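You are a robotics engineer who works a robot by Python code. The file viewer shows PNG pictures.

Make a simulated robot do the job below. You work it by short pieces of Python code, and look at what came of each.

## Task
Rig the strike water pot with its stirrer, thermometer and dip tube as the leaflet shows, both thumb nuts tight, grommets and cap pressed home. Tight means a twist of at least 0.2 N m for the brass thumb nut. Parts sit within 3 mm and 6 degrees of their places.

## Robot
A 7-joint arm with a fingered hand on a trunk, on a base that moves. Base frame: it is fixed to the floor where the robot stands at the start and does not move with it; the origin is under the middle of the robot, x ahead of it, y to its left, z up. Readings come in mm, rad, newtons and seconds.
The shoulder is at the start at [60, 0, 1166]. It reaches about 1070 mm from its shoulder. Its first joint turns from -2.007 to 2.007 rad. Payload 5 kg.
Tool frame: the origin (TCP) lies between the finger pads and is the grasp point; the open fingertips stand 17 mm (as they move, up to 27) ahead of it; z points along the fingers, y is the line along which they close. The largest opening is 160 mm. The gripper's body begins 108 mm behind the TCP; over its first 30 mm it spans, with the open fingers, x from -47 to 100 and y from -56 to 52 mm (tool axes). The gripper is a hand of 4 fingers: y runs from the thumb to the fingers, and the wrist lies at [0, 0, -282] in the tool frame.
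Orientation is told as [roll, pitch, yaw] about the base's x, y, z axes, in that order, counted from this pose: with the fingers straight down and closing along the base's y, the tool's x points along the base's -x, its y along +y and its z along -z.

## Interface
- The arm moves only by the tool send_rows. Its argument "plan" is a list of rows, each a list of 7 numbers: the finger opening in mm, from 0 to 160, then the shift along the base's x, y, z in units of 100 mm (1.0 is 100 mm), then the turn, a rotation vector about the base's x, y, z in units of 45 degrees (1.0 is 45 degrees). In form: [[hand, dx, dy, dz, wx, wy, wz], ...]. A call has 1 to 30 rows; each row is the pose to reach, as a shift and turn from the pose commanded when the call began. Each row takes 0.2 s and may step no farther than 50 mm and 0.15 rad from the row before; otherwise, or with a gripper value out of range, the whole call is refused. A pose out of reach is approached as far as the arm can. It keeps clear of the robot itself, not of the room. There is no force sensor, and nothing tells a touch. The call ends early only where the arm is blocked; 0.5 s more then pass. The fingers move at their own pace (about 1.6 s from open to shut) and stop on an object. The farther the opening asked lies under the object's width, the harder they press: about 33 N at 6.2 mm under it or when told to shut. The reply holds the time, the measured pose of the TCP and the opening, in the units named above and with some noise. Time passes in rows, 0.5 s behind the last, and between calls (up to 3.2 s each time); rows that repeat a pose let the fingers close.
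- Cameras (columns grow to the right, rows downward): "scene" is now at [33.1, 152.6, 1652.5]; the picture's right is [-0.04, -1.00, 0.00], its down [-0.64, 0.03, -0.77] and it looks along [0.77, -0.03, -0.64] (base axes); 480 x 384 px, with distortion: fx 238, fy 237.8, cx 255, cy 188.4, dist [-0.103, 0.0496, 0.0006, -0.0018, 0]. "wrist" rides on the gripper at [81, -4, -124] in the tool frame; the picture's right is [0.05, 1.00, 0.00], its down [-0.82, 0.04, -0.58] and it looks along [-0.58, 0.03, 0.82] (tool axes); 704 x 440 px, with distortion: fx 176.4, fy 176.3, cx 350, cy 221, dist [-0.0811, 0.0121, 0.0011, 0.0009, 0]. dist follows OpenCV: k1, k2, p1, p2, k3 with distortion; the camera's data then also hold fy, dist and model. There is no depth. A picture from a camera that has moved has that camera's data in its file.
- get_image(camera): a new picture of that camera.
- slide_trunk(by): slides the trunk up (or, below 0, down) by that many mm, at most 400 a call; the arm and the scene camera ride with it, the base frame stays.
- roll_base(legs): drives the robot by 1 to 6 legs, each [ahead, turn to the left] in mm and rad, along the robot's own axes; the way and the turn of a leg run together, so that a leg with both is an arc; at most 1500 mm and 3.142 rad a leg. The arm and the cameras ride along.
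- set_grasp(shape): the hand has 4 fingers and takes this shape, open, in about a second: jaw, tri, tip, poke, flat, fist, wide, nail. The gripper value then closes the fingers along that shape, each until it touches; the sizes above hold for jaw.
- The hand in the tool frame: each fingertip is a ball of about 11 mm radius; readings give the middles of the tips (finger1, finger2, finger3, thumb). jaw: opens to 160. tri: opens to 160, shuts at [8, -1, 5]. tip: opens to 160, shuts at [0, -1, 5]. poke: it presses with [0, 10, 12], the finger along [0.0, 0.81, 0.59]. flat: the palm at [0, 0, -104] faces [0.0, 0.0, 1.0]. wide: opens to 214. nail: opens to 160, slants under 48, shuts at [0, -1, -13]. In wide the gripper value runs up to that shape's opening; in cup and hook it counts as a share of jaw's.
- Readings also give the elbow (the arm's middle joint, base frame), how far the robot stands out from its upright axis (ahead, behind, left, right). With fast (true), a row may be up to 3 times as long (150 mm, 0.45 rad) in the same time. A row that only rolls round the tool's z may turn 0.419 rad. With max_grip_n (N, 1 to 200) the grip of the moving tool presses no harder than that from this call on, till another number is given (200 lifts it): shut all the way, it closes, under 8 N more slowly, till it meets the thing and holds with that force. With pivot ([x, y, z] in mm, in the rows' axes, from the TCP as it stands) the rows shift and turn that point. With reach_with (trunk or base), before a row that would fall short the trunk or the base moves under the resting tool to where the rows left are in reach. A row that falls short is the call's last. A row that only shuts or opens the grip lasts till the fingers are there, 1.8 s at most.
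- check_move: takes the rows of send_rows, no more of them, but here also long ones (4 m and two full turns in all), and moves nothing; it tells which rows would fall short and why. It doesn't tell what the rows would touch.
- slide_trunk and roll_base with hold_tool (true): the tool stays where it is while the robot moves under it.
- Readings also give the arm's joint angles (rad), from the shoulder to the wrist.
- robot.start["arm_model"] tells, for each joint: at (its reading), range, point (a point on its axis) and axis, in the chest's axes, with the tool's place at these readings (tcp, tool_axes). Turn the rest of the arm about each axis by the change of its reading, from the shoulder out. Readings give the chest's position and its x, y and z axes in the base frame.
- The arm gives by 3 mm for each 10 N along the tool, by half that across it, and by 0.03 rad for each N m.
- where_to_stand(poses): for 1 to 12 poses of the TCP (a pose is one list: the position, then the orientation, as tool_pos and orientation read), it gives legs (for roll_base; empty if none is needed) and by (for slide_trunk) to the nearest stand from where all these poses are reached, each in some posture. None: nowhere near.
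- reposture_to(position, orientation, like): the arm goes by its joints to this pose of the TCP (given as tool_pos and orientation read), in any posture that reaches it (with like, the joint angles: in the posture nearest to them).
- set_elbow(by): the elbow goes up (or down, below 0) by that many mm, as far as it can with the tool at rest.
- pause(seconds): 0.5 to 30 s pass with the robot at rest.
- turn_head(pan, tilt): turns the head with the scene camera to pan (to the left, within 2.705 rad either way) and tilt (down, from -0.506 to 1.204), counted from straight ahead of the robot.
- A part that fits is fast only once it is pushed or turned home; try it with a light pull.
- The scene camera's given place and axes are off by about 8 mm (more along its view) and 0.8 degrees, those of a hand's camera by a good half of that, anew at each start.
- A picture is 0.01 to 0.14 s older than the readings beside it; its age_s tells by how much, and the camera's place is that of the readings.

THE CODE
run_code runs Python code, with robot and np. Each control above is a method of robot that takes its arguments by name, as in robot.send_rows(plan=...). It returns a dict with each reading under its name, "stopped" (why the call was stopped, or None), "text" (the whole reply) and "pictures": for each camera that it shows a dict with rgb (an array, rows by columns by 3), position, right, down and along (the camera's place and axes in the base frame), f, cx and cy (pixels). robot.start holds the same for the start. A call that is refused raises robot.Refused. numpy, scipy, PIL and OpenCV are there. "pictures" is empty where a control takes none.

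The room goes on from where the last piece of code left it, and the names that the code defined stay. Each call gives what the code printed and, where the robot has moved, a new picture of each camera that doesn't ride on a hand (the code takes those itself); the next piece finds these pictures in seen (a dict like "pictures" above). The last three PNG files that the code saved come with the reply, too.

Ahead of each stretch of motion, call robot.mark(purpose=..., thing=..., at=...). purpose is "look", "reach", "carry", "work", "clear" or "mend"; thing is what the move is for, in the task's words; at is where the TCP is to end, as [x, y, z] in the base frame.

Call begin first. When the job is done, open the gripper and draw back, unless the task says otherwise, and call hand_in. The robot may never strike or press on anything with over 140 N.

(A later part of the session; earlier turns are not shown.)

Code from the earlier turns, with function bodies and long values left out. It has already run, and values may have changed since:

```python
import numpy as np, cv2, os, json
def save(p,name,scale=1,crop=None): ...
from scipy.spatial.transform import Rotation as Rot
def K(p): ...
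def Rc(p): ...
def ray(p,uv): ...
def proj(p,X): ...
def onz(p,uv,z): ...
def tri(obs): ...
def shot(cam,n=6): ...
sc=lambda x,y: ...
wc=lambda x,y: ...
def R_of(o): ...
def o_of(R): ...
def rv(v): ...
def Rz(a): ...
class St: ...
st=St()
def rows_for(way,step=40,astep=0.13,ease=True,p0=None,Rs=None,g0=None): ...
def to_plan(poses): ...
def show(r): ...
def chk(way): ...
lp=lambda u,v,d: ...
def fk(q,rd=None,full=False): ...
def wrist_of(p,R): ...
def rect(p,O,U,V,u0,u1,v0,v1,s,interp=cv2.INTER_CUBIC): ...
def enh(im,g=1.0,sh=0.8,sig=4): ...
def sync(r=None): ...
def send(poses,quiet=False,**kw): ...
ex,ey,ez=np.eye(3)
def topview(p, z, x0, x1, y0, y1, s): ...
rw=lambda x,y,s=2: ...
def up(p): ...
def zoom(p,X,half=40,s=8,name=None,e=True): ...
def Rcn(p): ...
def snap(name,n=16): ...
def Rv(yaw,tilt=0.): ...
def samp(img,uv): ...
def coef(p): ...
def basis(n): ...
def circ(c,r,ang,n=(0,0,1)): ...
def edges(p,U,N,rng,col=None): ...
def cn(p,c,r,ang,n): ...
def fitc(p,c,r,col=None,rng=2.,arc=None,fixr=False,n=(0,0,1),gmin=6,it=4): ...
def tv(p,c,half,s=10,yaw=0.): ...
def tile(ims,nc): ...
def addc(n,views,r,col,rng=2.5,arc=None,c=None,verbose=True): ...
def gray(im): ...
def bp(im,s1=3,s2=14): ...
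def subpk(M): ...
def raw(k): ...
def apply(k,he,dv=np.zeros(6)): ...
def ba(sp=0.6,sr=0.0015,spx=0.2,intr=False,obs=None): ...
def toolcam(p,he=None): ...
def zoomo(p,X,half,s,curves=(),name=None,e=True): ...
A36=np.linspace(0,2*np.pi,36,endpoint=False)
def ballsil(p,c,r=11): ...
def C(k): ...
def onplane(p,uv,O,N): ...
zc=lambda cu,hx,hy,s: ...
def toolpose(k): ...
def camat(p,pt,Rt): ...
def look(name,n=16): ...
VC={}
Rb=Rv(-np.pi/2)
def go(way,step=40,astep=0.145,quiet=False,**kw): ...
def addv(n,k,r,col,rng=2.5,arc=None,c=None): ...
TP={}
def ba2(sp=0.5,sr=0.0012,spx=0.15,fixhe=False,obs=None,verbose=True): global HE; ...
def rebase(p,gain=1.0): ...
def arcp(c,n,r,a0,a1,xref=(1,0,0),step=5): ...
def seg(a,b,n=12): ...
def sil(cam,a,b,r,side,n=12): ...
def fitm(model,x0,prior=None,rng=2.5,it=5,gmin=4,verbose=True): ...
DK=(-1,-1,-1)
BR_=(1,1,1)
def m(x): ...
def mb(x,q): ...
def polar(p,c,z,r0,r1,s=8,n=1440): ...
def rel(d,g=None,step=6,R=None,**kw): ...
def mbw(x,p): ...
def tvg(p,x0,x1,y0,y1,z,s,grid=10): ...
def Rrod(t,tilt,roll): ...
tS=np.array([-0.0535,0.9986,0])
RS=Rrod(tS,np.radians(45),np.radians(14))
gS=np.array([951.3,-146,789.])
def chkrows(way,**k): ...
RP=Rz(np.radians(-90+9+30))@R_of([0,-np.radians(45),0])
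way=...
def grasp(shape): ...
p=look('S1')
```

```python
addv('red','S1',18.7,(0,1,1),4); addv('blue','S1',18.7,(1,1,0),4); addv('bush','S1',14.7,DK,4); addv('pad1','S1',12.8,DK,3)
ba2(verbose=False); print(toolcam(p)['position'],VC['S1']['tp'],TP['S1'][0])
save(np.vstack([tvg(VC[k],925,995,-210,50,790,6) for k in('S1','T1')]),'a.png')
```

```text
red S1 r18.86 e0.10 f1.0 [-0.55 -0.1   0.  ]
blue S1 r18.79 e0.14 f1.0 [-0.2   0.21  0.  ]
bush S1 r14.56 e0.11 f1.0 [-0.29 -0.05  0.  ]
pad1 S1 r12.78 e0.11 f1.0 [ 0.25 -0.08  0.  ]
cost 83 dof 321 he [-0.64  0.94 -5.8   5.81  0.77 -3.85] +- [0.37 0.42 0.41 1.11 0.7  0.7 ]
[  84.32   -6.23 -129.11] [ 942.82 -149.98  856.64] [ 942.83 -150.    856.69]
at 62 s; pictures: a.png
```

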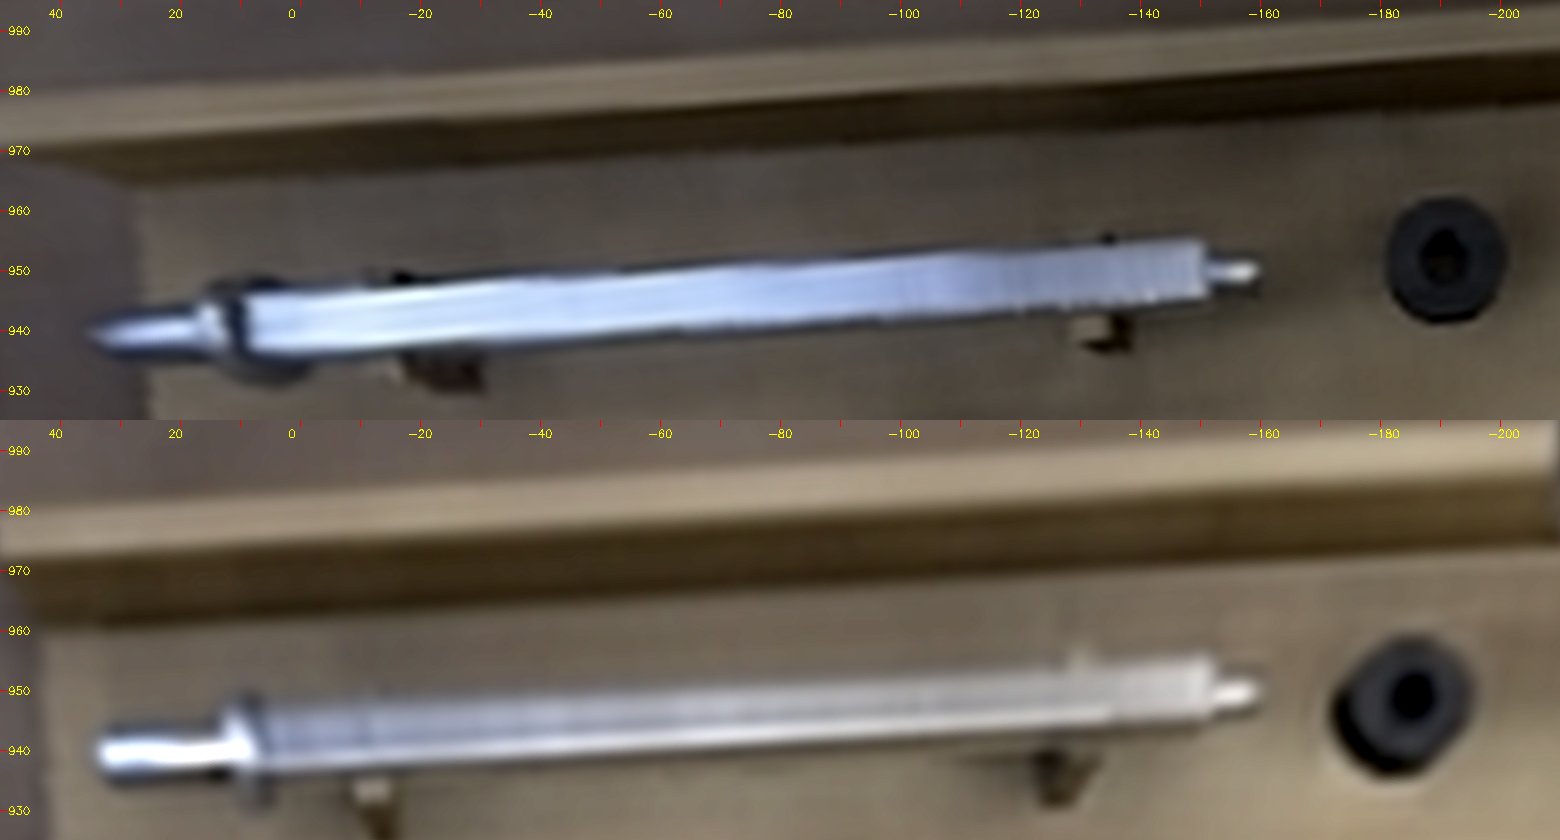

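```python
SH_tail=np.array([939.5,33.5,790.]); SH_head=np.array([950,-159.5,790.]); tS=(SH_tail-SH_head)/np.linalg.norm(SH_tail-SH_head)
pin_S=SH_head+tS*15.3; PT=np.array([0,-1,5.])
gS=pin_S-RS@PT; print(pin_S,gS)
rebase(VC['S1'],0.6)
upS=rv(-tS*np.radians(14))@ez
send(rows_for([(gS+upS*50,RS,18,4)])+rows_for([(gS+upS*18,RS,18,12)],p0=gS+upS*50,Rs=RS,g0=18))
p=look('S2'); print(st.last['fingertips'])
zoomo(p,pin_S,(60,50),10,[seg(SH_head,SH_tail,40),(pin_S,(255,0,0))],'a.png');
```

```text
[ 949.17 -144.22  790.  ] [ 949.47 -147.75  793.67]
t 64.0 pos [944.2, -148.1, 812.8] ori [0.336, 0.76, -1.278] w 39.3 err [-0.92 -0.12  1.66] stopped None q [0.531, 1.407, 0.38, 0.81, -0.028, 1.499, -1.288]
S2 tool [ 944.95 -148.74  812.28] -cmd [-0.17 -0.76  1.15] rot err [0. 0. 0.] w 39.3
[[30.4, 125.4, -15.2], [-0.3, 22.2, 5.9], [-29.8, 123.5, -13.6], [-0.2, -41.2, 3.7]]
at 64 s; pictures: scene, a.png
```

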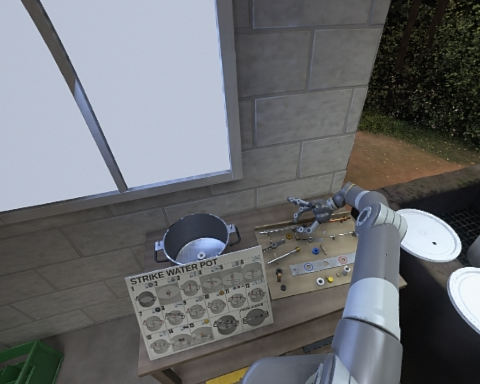

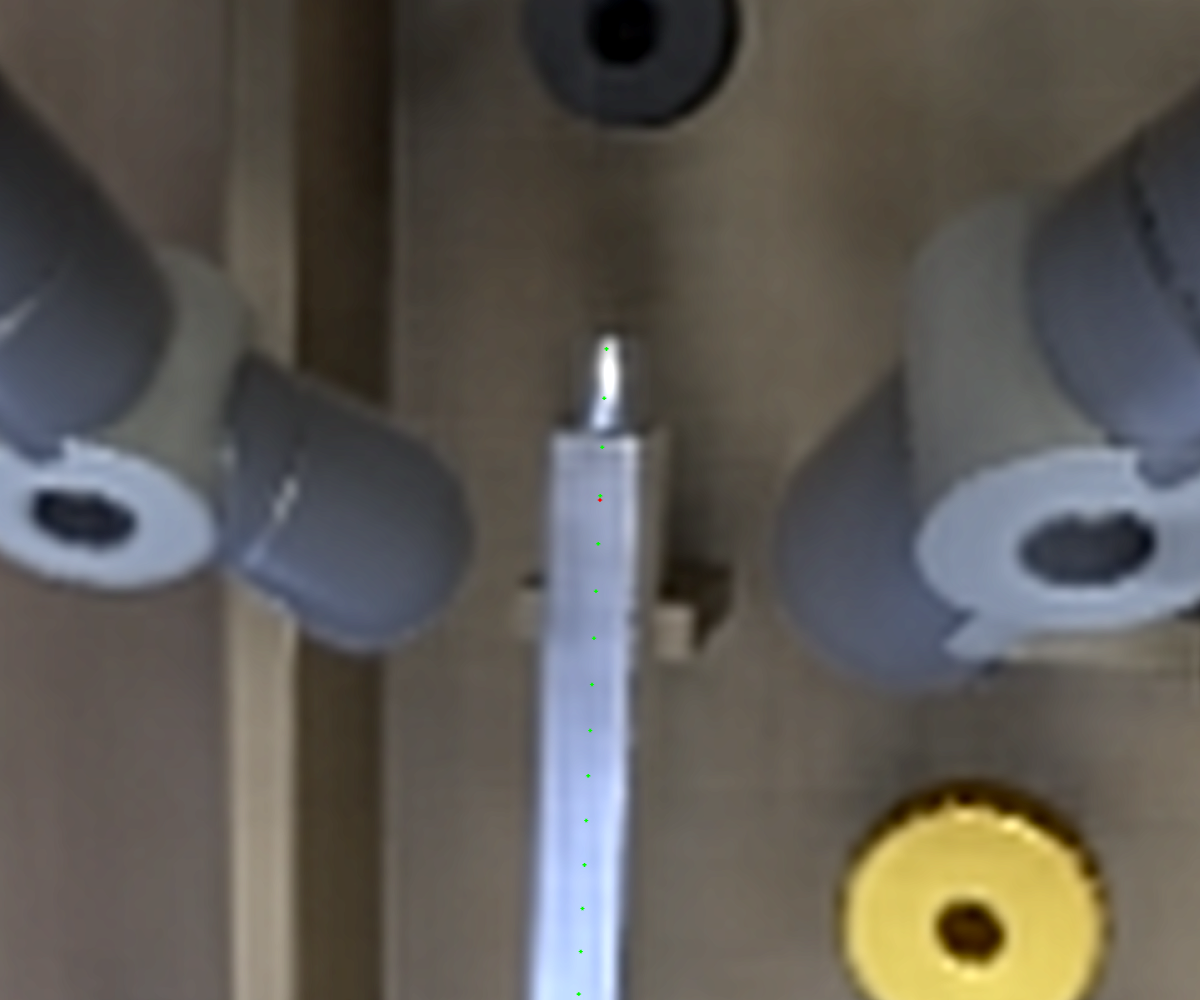

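```python
rebase(p,0.5)
gS=gS+[-0.5,0,0]
send([(gS+upS*d,RS,18) for d in (17,15,11,6,2,0)]); print(st.last['fingertips'])
r=go([(gS,RS,0)],max_grip_n=20); print(r['fingertips'])
r=send([(gS,RS,0)]*2); print(r['fingertips'])
p=look('S3')
zoomo(p,pin_S,(60,50),10,[seg(SH_head,SH_tail,40),(pin_S,(255,0,0))],'a.png');
```

```text
t 66.1 pos [949.2, -147.2, 794.5] ori [0.338, 0.76, -1.278] w 19.8 err [0.23 0.55 0.83] stopped None q [0.515, 1.456, 0.377, 0.752, -0.031, 1.508, -1.293]
[[30.4, 125.4, -15.2], [0.0, 19.4, 5.6], [-29.8, 123.5, -13.6], [-0.2, -22.1, 3.9]]
t 67.6 pos [947.3, -146.6, 793.6] ori [0.336, 0.76, -1.279] w 8.2 err [-1.67  1.15 -0.07] stopped None q [0.515, 1.457, 0.377, 0.752, -0.031, 1.506, -1.292]
[[29.6, 111.4, -3.4], [0.1, 11.8, 5.2], [-30.0, 108.7, -1.5], [-0.2, -16.3, 3.4]]
t 68.2 pos [947.3, -146.7, 793.7] ori [0.336, 0.76, -1.279] w 8.2 err [-1.67  1.05  0.03] stopped None q [0.515, 1.457, 0.377, 0.752, -0.031, 1.506, -1.292]
[[29.7, 97.1, 3.8], [0.1, 11.8, 5.2], [-30.0, 108.3, -1.5], [-0.2, -16.3, 3.4]]
S3 tool [ 948.63 -147.01  793.45] -cmd [-0.34  0.74 -0.22] rot err [0. 0. 0.] w 8.2
at 68 s; pictures: scene, a.png
```

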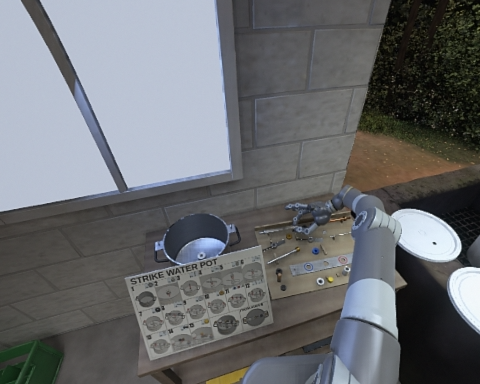

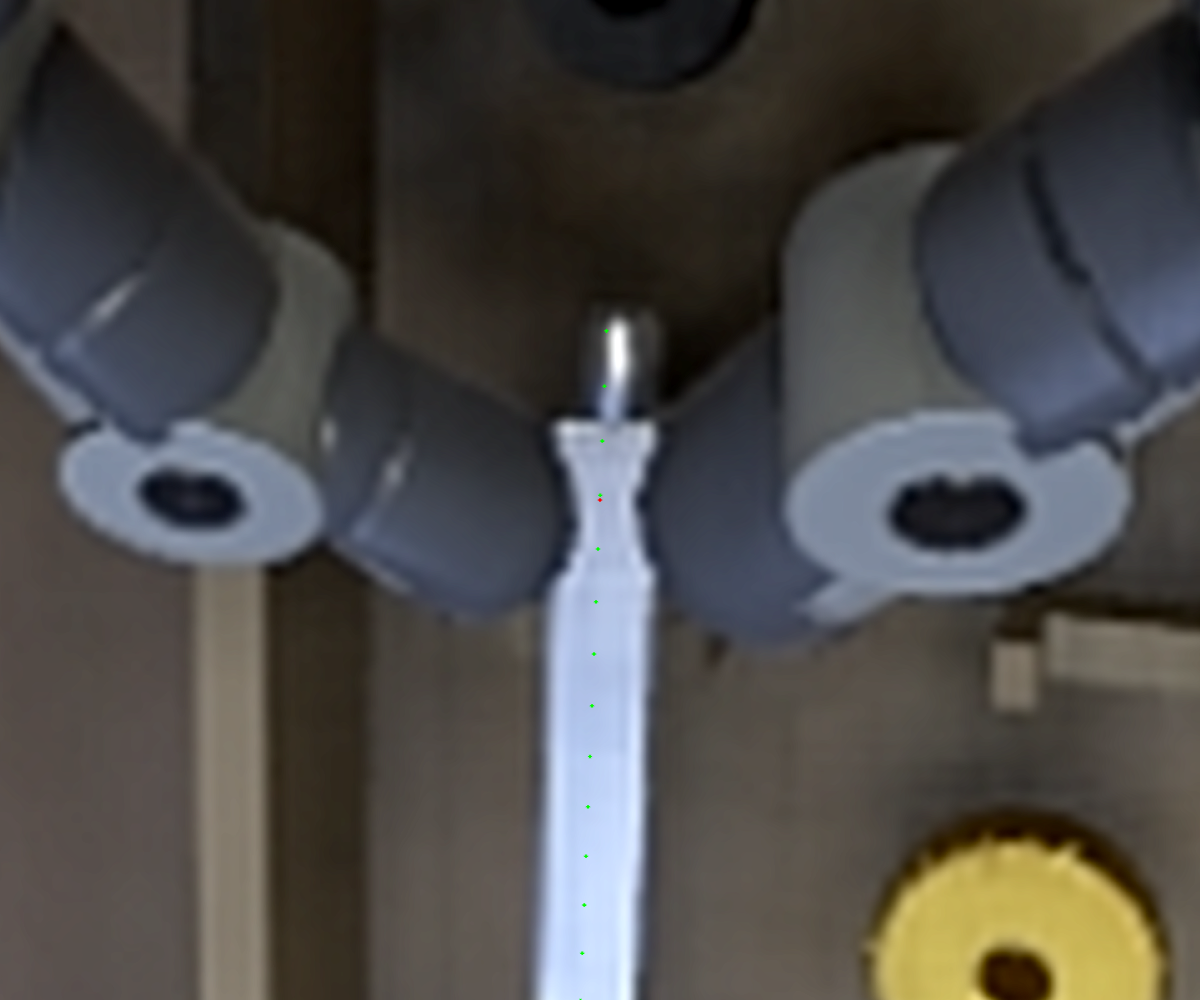

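```python
r=go([(gS+[0,0,15],RS,0,5)]); print(r['fingertips'])
p=look('S4'); q=toolcam(p); p3=VC['S3']
inh=lambda X,v:(np.array(X)-v['tp'])@v['tR']
L=inh(seg(SH_head,SH_tail,40),p3); print(L[0],L[-1])
save(tile([zoomo(toolcam(p3),L[17],(45,100),6,[L]),zoomo(q,L[17],(45,100),6,[L])],2),'a.png')
```

```text
t 69.2 pos [949.5, -146.6, 809.7] ori [0.336, 0.757, -1.281] w 8.2 err [0.53 1.15 1.03] stopped None q [0.52, 1.422, 0.379, 0.782, -0.03, 1.506, -1.283]
[[29.6, 93.8, 3.4], [0.1, 11.8, 5.2], [-30.0, 108.3, -1.5], [-0.2, -16.3, 3.4]]
S4 tool [ 949.64 -146.99  809.32] -cmd [0.67 0.75 0.65] rot err [-0.  0.  0.] w 8.2
[-11.34  -0.16  -6.41] [125.05  -0.18 130.54]
at 69 s; pictures: scene, a.png
```

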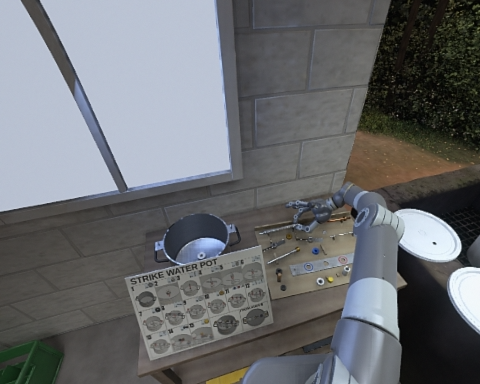

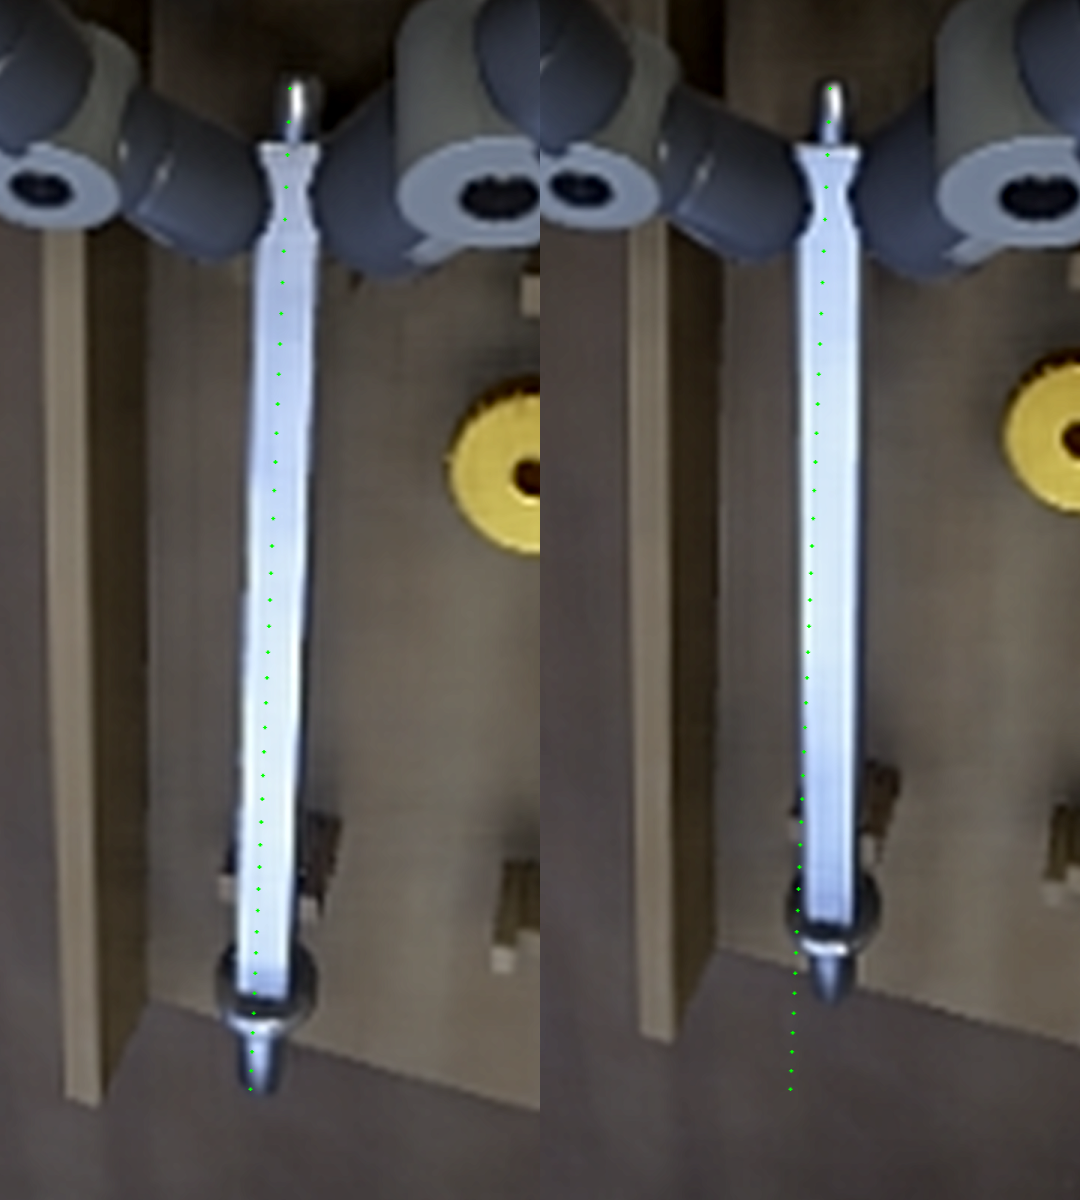

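```python
robot.mark(purpose='carry',thing='stirrer shaft',at=[841.,294.,965.])
def onrod(y,z): return np.array([939.5+(33.5-y)*0.0544,y,z])
poses=[]
for al in (11,16,21,26,32,39,46,53,60,67,74,80,85,90):
    a=np.radians(al)
    pv=onrod(-11-133*np.cos(a),790+133*np.sin(a)) if al<24 else onrod(30-178*np.cos(a),770+178*np.sin(a)+max(0,al-74)*1.6)
    be=np.interp(al,[7,40],[38,20]); R=Rrod(tS,np.radians(90-be-al),np.radians(np.interp(al,[7,46],[14,0])))
    poses.append((pv-R@PT,R,0))
print(robot.check_move(plan=to_plan(poses))['text'].split('\nfinger')[0])
r=send(poses); print(r['fingertips'])
p=look('S5'); q=toolcam(p); save(up(p),'a.png',2)
```

```text
every row is in reach
t 72.5 pos [942.2, 33.1, 979.2] ori [-0.001, -0.35, -1.516] w 8.2 err [1.6  1.34 0.9 ] stopped None q [-0.408, 0.885, -0.185, 1.148, -0.616, 1.391, -0.169]
[[29.6, 93.8, 3.4], [0.1, 11.8, 5.2], [-30.0, 108.3, -1.5], [0.0, -14.6, 3.0]]
S5 tool [942.43  31.72 979.27] -cmd [ 1.83 -0.04  0.98] rot err [-0.  0. -0.] w 8.2
at 72 s; pictures: scene, a.png
```

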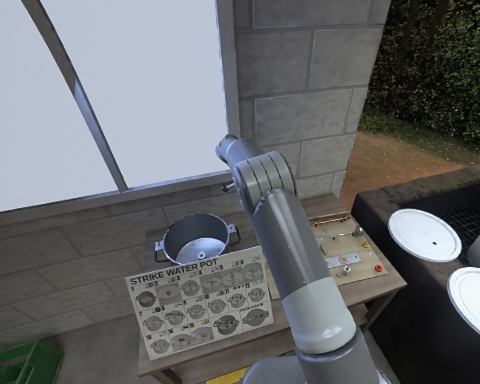

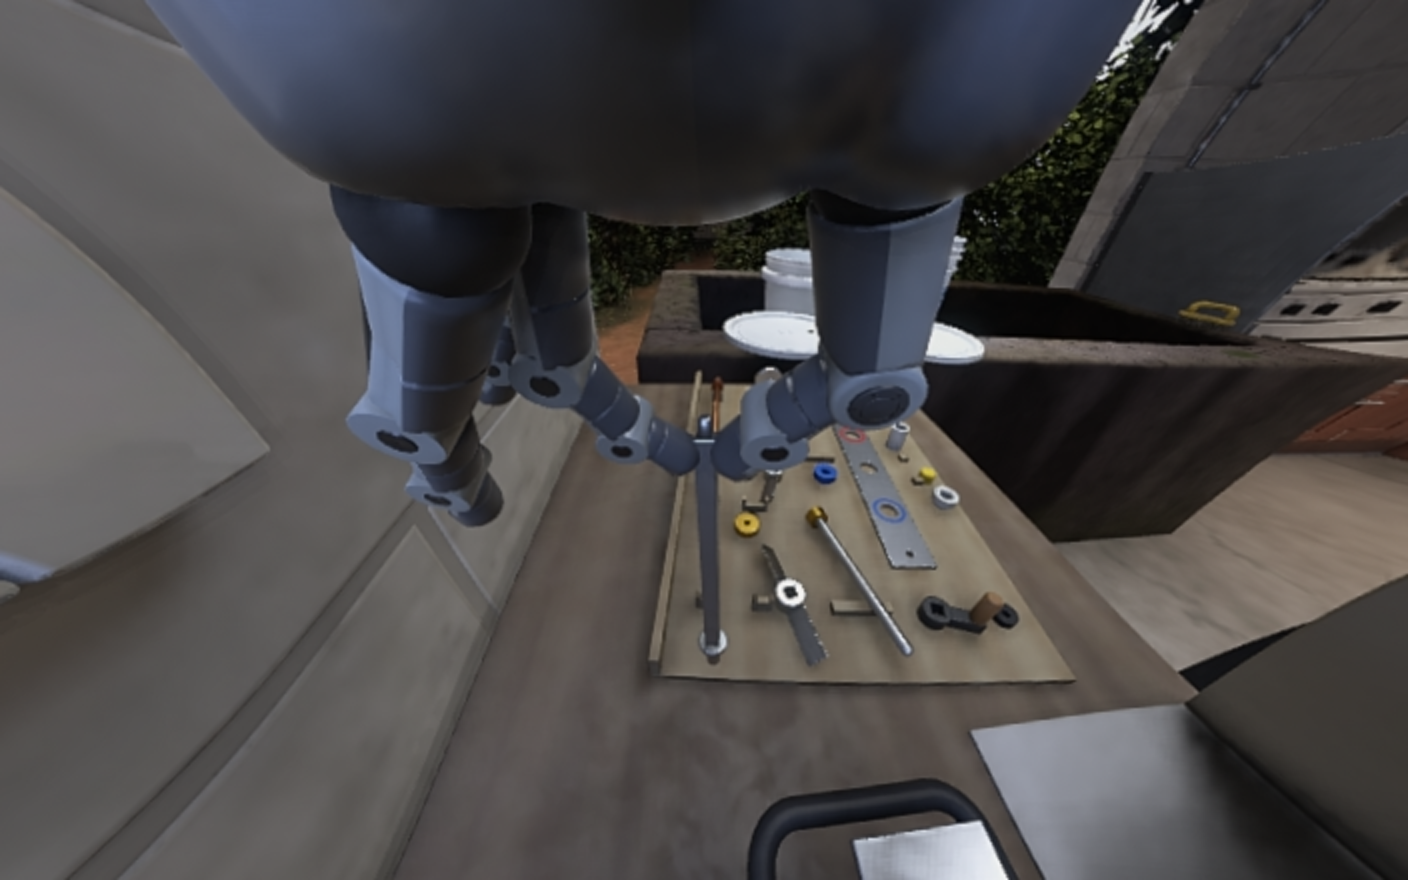

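```python
def shaft_pts(top,d,tw=0.,w=8.6):
    """top: centre of the square's top end; d: unit direction to the foot"""
    a=ex-d*d[0]; a/=np.linalg.norm(a); a=rv(d*tw)@a; b=np.cross(d,a)
    cs=[top+(a*i+b*j)*w/2 for i,j in((1,1),(1,-1),(-1,-1),(-1,1))]
    return cs,a,b
d0=np.array([np.sin(0.35),0,np.cos(0.35)]); top0=PT-d0*7.5
cs,a,b=shaft_pts(top0,d0)
cur=[seg(c,c+d0*157,30) for c in cs[:2]]+[circ(top0+d0*157,8,A36,d0),circ(top0+d0*185,3,A36[::3],d0),np.array(cs)]
save(tile([zoomo(q,top0,(30,30),14,cur),zoomo(q,top0+d0*160,(30,30),14,cur)],2),'a.png')
save(tile([zoomo(q,top0,(30,30),14),zoomo(q,top0+d0*160,(30,30),14)],2),'b.png')
```

```text
at 72 s; pictures: a.png, b.png
```

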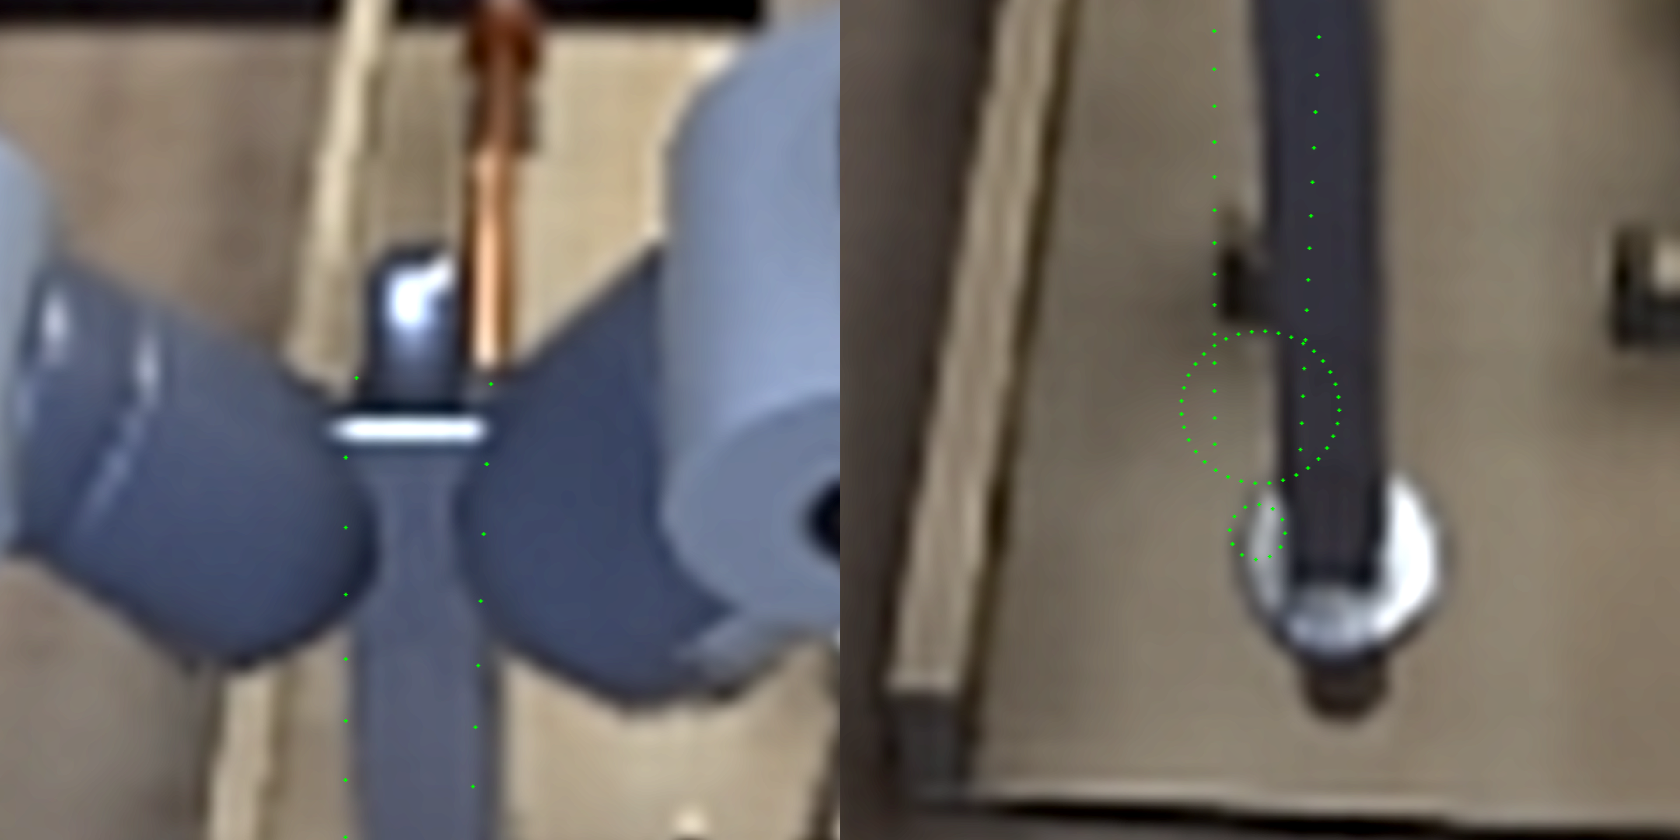

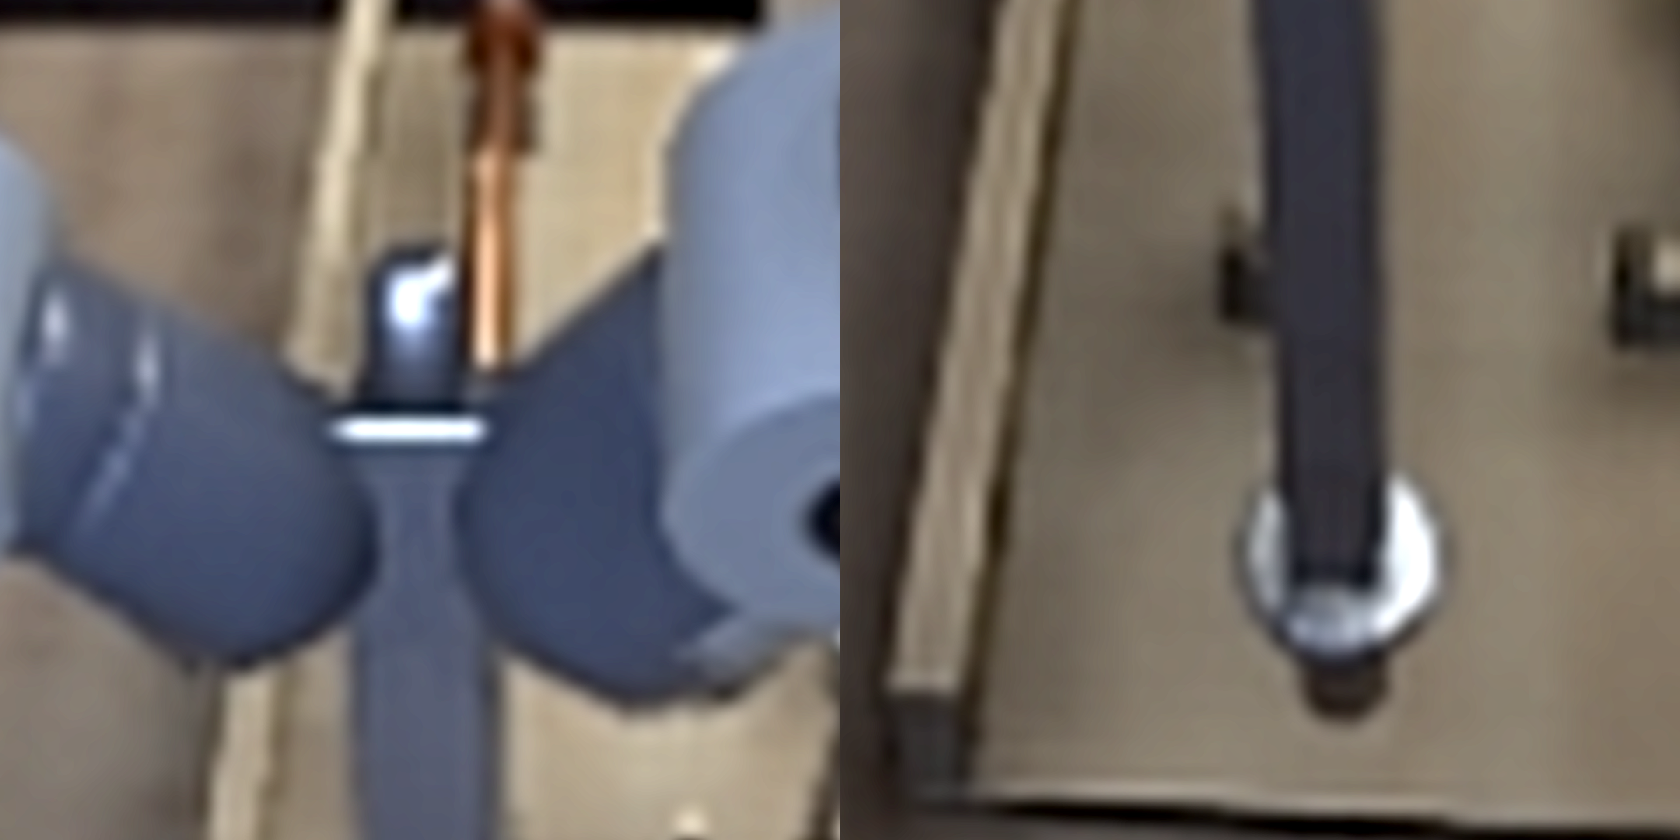

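```python
def shaft_of(x):
    d=np.array([np.sin(x[3]),x[4],np.cos(x[3])]); d/=np.linalg.norm(d); a=ex-d*d[0]; a/=np.linalg.norm(a); b=np.cross(d,a)
    return PT+a*x[0]+b*x[1]-d*x[2],d,a,b
def msh(x,q,colS=BR_,colC=DK):
    top,d,a,b=shaft_of(x); w=x[5]; cs,_,_=shaft_pts(top,d,0,w); cc=top+d*157
    return [(q,seg(cs[0]+d*25,cs[0]+d*135,30),colS,top+d*80),(q,seg(cs[1]+d*25,cs[1]+d*135,30),colS,top+d*80),
            (q,seg(top+a*4.5-b*3,top+a*4.5+b*3,6),DK,top-d*3),(q,seg(cc+a*4.5-b*2.5,cc+a*4.5+b*2.5,6),BR_,cc-d*10),
            (q,arcp(cc,d,x[6],35,120,a,8),colC,cc),(q,arcp(cc,d,x[6],-120,-35,a,8),colC,cc)]
hs=fitm(lambda x:msh(x,q),[0,0,7,0.44,-0.04,9,10],[1,2,1,.1,.1,1,1],rng=3,it=7)
top,d,a,b=shaft_of(hs); tip=top+d*184.8
print('dir world',p['tR']@d,'tip tool',tip)
cur=fitm.X+[circ(top+d*182,4,A36[::2],d)]
save(tile([zoomo(q,top,(30,30),14,cur),zoomo(q,top+d*160,(30,30),14,cur)],2),'a.png')
```

```text
x [-0.659, -0.282, 7.847, 0.452, -0.057, 9.793, 8.969] sd [0.84, 0.12, 0.52, 0.0, 0.0, 0.09, 0.09]
  res ['-0.01/0.15(28/30)', '0.01/0.28(30/30)', '0.01/0.03(6/6)', '0.25/0.12(6/6)', '0.05/0.14(11/11)', '-0.01/0.22(11/11)']
dir world [-0.06  0.1  -0.99] tip tool [ 76.54 -11.43 164.2 ]
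at 72 s; pictures: a.png
```

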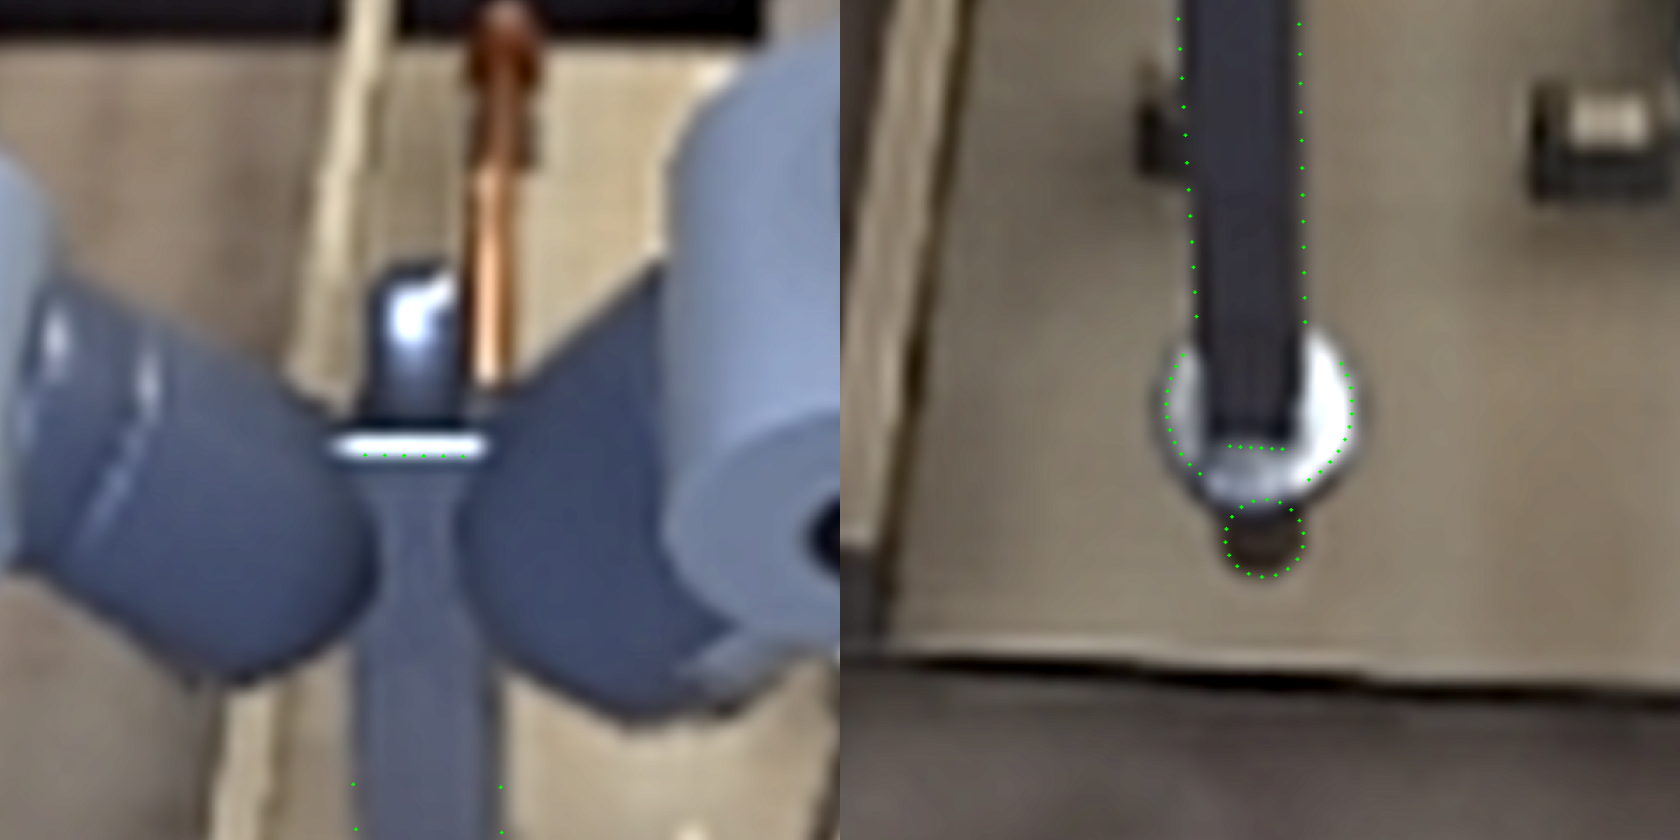

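```python
from scipy.interpolate import PchipInterpolator
from scipy.spatial.transform import Slerp
def flow(way,vmax=45,acc=16,wmax=0.14,pivot=np.zeros(3)):
    """smooth rows through waypoints (pos of the pivot point, R, grip), easing in and out"""
    pv=np.array(pivot,float); Ps=[st.p+st.R@pv]; Rs=[st.R]; Gs=[st.g]
    for q,Q,h in way: Ps.append(Ps[-1] if q is None else np.array(q,float)); Rs.append(Rs[-1] if Q is None else Q); Gs.append(Gs[-1] if h is None else h)
    L=[max(np.linalg.norm(Ps[i+1]-Ps[i]),Rot.from_matrix(Rs[i+1]@Rs[i].T).magnitude()/wmax*vmax,1e-3) for i in range(len(way))]; u=np.r_[0,np.cumsum(L)]
    fp=PchipInterpolator(u,np.array(Ps)); fr=Slerp(u,Rot.from_matrix(Rs)); uu=np.linspace(0,u[-1],600); uu[-1]=u[-1]
    RR=fr(uu); X=fp(uu)-RR.apply(pv)
    ds=np.maximum(np.linalg.norm(np.diff(X,axis=0),axis=1),(RR[1:]*RR[:-1].inv()).magnitude()/wmax*vmax)+1e-9; s=np.r_[0,np.cumsum(ds)]; sm=(s[1:]+s[:-1])/2
    v=np.minimum(vmax,np.sqrt(2*acc*np.minimum(sm,s[-1]-sm))+acc*0.35); t=np.r_[0,np.cumsum(ds/v)]; n=max(1,int(np.ceil(t[-1])))
    out=[]
    for ui in np.interp(np.linspace(0,t[-1],n+1)[1:],t,uu):
        Q=fr(min(ui,u[-1])).as_matrix(); out.append((fp(ui)-Q@pv,Q,Gs[min(len(way),int(np.searchsorted(u,ui-1e-6)))]))
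    return out
def fl(way,quiet=False,check=False,**k):
    kw={a:k.pop(a) for a in('max_grip_n',) if a in k}; rows=flow(way,**k)
    if check:
        tx=robot.check_move(plan=to_plan(rows[:: -(-len(rows)//29)]+rows[-1:]))['text']
        assert tx.startswith('every row'),tx
    return send(rows,quiet,**kw)
BA_=np.radians(9.63); bl=np.array([-np.sin(BA_),np.cos(BA_),0]); bf=np.array([np.cos(BA_),np.sin(BA_),0])
def Ralign(d,a,D,A):
    f=lambda d,a:(lambda d,a:np.c_[a,np.cross(d,a),d])(d/np.linalg.norm(d),(lambda v:v/np.linalg.norm(v))(a-d*(a@d)/(d@d)))
    return f(np.array(D,float),np.array(A,float))@f(np.array(d,float),np.array(a,float)).T
RI=Ralign(d,a,-ez,bl); BRG=np.array([841.1,294.1,803.7])
print(p['tp']+p['tR']@tip)
fl([((930,70,900),RI,0),((905,160,968),RI,0),((855,270,955),RI,0),(BRG+[0,0,90],RI,0),(BRG+[0,0,25],RI,0)],vmax=35,acc=8,pivot=tip,check=True)
p=look('S6'); q=toolcam(p); print(st.last['fingertips']); save(up(p),'a.png',2)
cur=[c for _,c,_,_ in msh(hs,q)]+[circ(top+d*182,4,A36[::2],d),(inh(circ(BRG,17.1,A36),p),(255,0,0))]
save(tile([zoomo(q,top,(30,30),14,cur),zoomo(q,top+d*180,(30,30),14,cur)],2),'b.png')
```

```text
[929.84  46.63 798.8 ]
t 76.4 pos [841.8, 298.7, 1008.5] ori [0.061, -0.451, -1.4] w 8.2 err [ 0.23  1.62 -1.7 ] stopped None q [-0.86, 0.871, -0.173, 1.122, -0.773, 1.576, 0.091]
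S6 tool [ 841.91  298.54 1009.83] -cmd [ 0.34  1.46 -0.37] rot err [-0.  0.  0.] w 8.2
[[29.6, 93.8, 3.4], [-0.2, 11.5, 5.0], [-30.0, 108.3, -1.5], [0.0, -14.6, 3.0]]
at 76 s; pictures: scene, a.png, b.png
```

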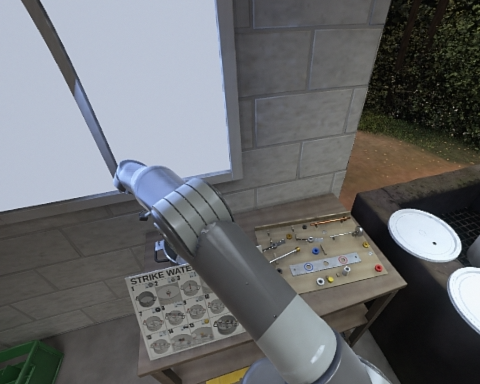

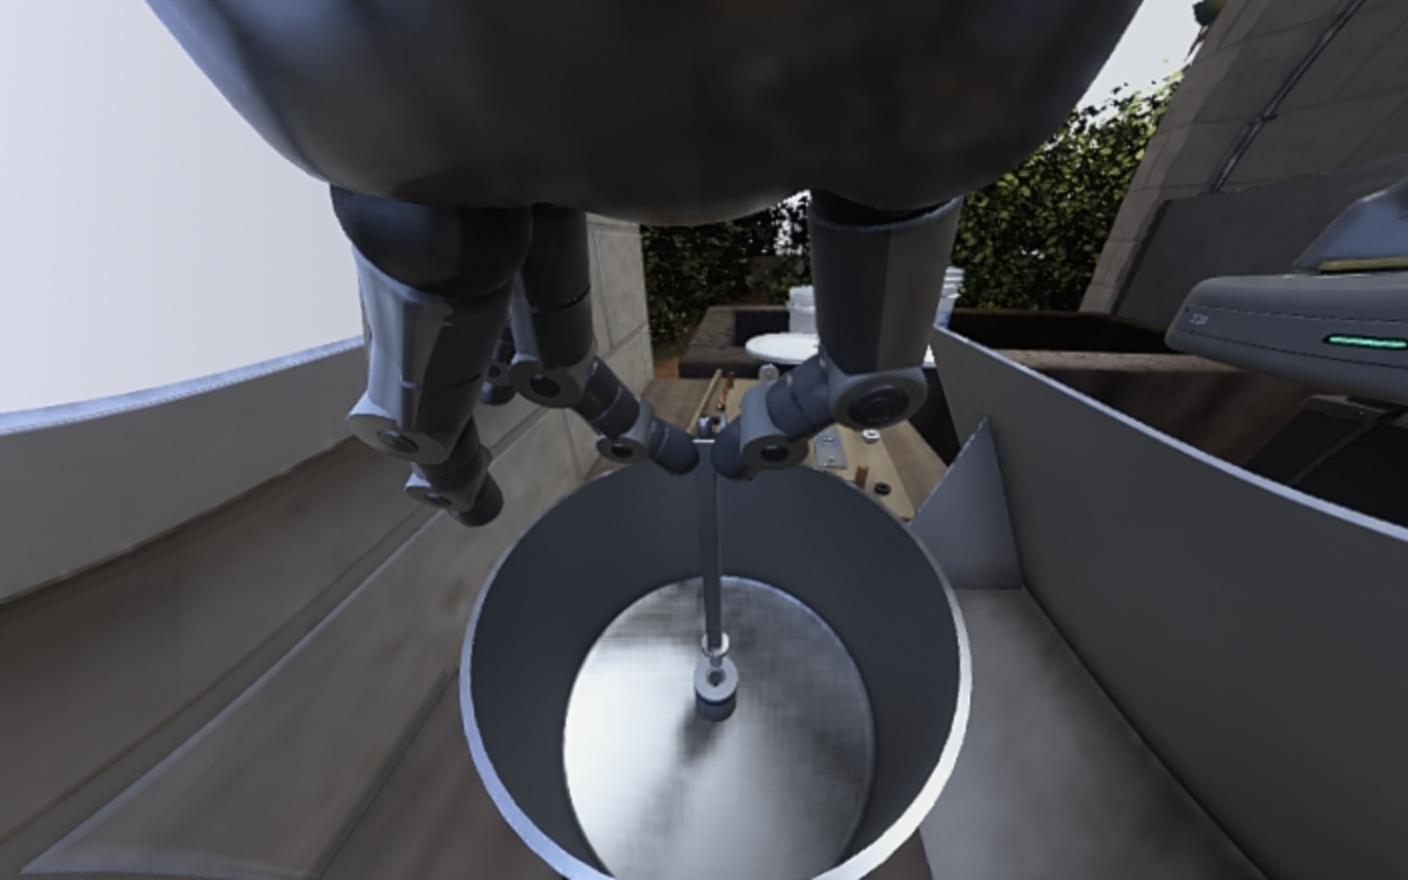

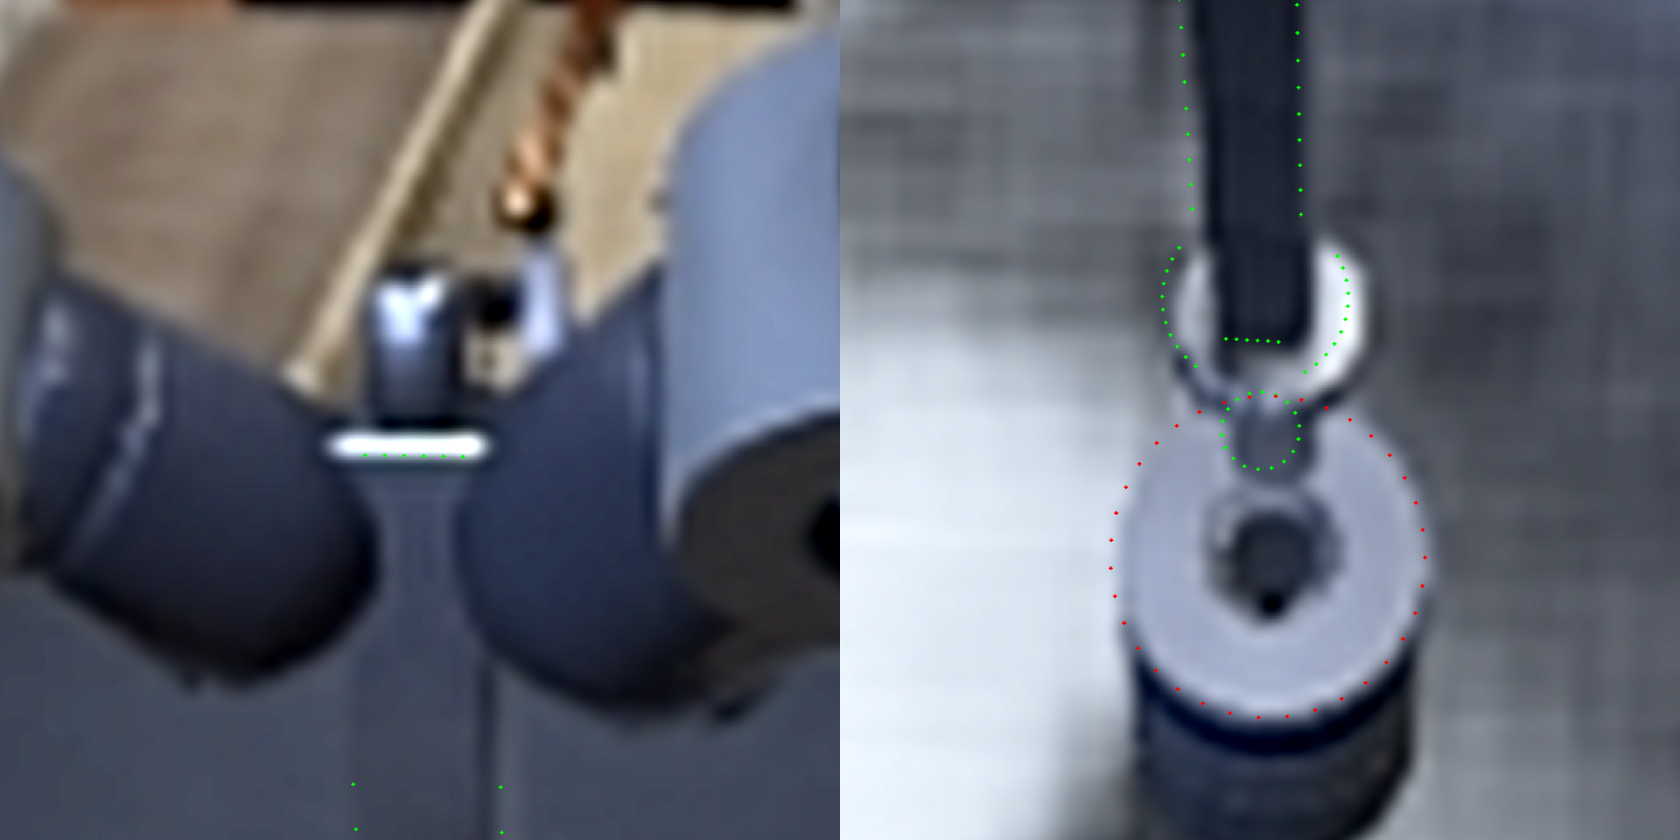

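```python
def msh2(x,q):
    m_=msh(x,q); return [(m_[0][0],m_[0][1][15:],)+m_[0][2:],(m_[1][0],m_[1][1][15:],)+m_[1][2:]]+m_[2:]
hs2=fitm(lambda x:msh2(x,q),hs,[.3,.5,.3,.1,.1,1,1],rng=2,it=5)
top,d,a,b=shaft_of(hs2); tip=top+d*184.8; tw=p['tp']+p['tR']@tip
c,r_,e,f,E=fitc(p,BRG,17.1,DK,1.5,arc=[(20,160)],fixr=True); print(c,e,f)
c2,r_,e,f,E=fitc(p,BRG,7.5,BR_,1.5); print(c2,r_,e,f)
print('tip',tw,'dir',p['tR']@d)
dl=np.r_[(c+c2)[:2]/2-tw[:2],0]; print(dl)
rel(dl+[0,0,-(tw[2]-BRG[2])+3],step=8)
p=look('S7'); q=toolcam(p)
cur=[c for _,c,_,_ in msh(hs2,q)]+[circ(top+d*182,4,A36[::2],d),(inh(circ(BRG,17.1,A36),p),(255,0,0))]
save(tile([zoomo(q,top+d*180,(25,25),16,cur),zoomo(q,top+d*180,(25,25),16)],2),'b.png'); print(p['tp']+p['tR']@tip)
```

```text
x [-0.63, -0.163, 7.804, 0.461, -0.067, 9.393, 9.086] sd [0.26, 0.21, 0.17, 0.0, 0.0, 0.12, 0.08]
  res ['-0.02/0.14(14/15)', '0.01/0.30(15/15)', '-0.00/0.01(6/6)', '0.09/0.11(6/6)', '0.09/0.19(11/11)', '-0.07/0.14(11/11)']
[840.78 294.05 803.7 ] 0.13873922811923087 0.8571428571428571
[840.96 293.63 803.7 ] 7.526979943651613 0.18731065064615726 0.85
tip [839.17 296.7  828.31] dir [-0.01  0.01 -1.  ]
[ 1.71 -2.86  0.  ]
t 77.4 pos [844.4, 296.6, 989.1] ori [0.061, -0.451, -1.4] w 8.2 err [1.12 2.38 0.51] stopped None q [-0.853, 0.892, -0.168, 1.138, -0.759, 1.529, 0.122]
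S7 tool [844.56 295.73 989.17] -cmd [1.28 1.51 0.58] rot err [-0.  0.  0.] w 8.2
[841.81 293.88 807.64]
at 77 s; pictures: scene, b.png
```

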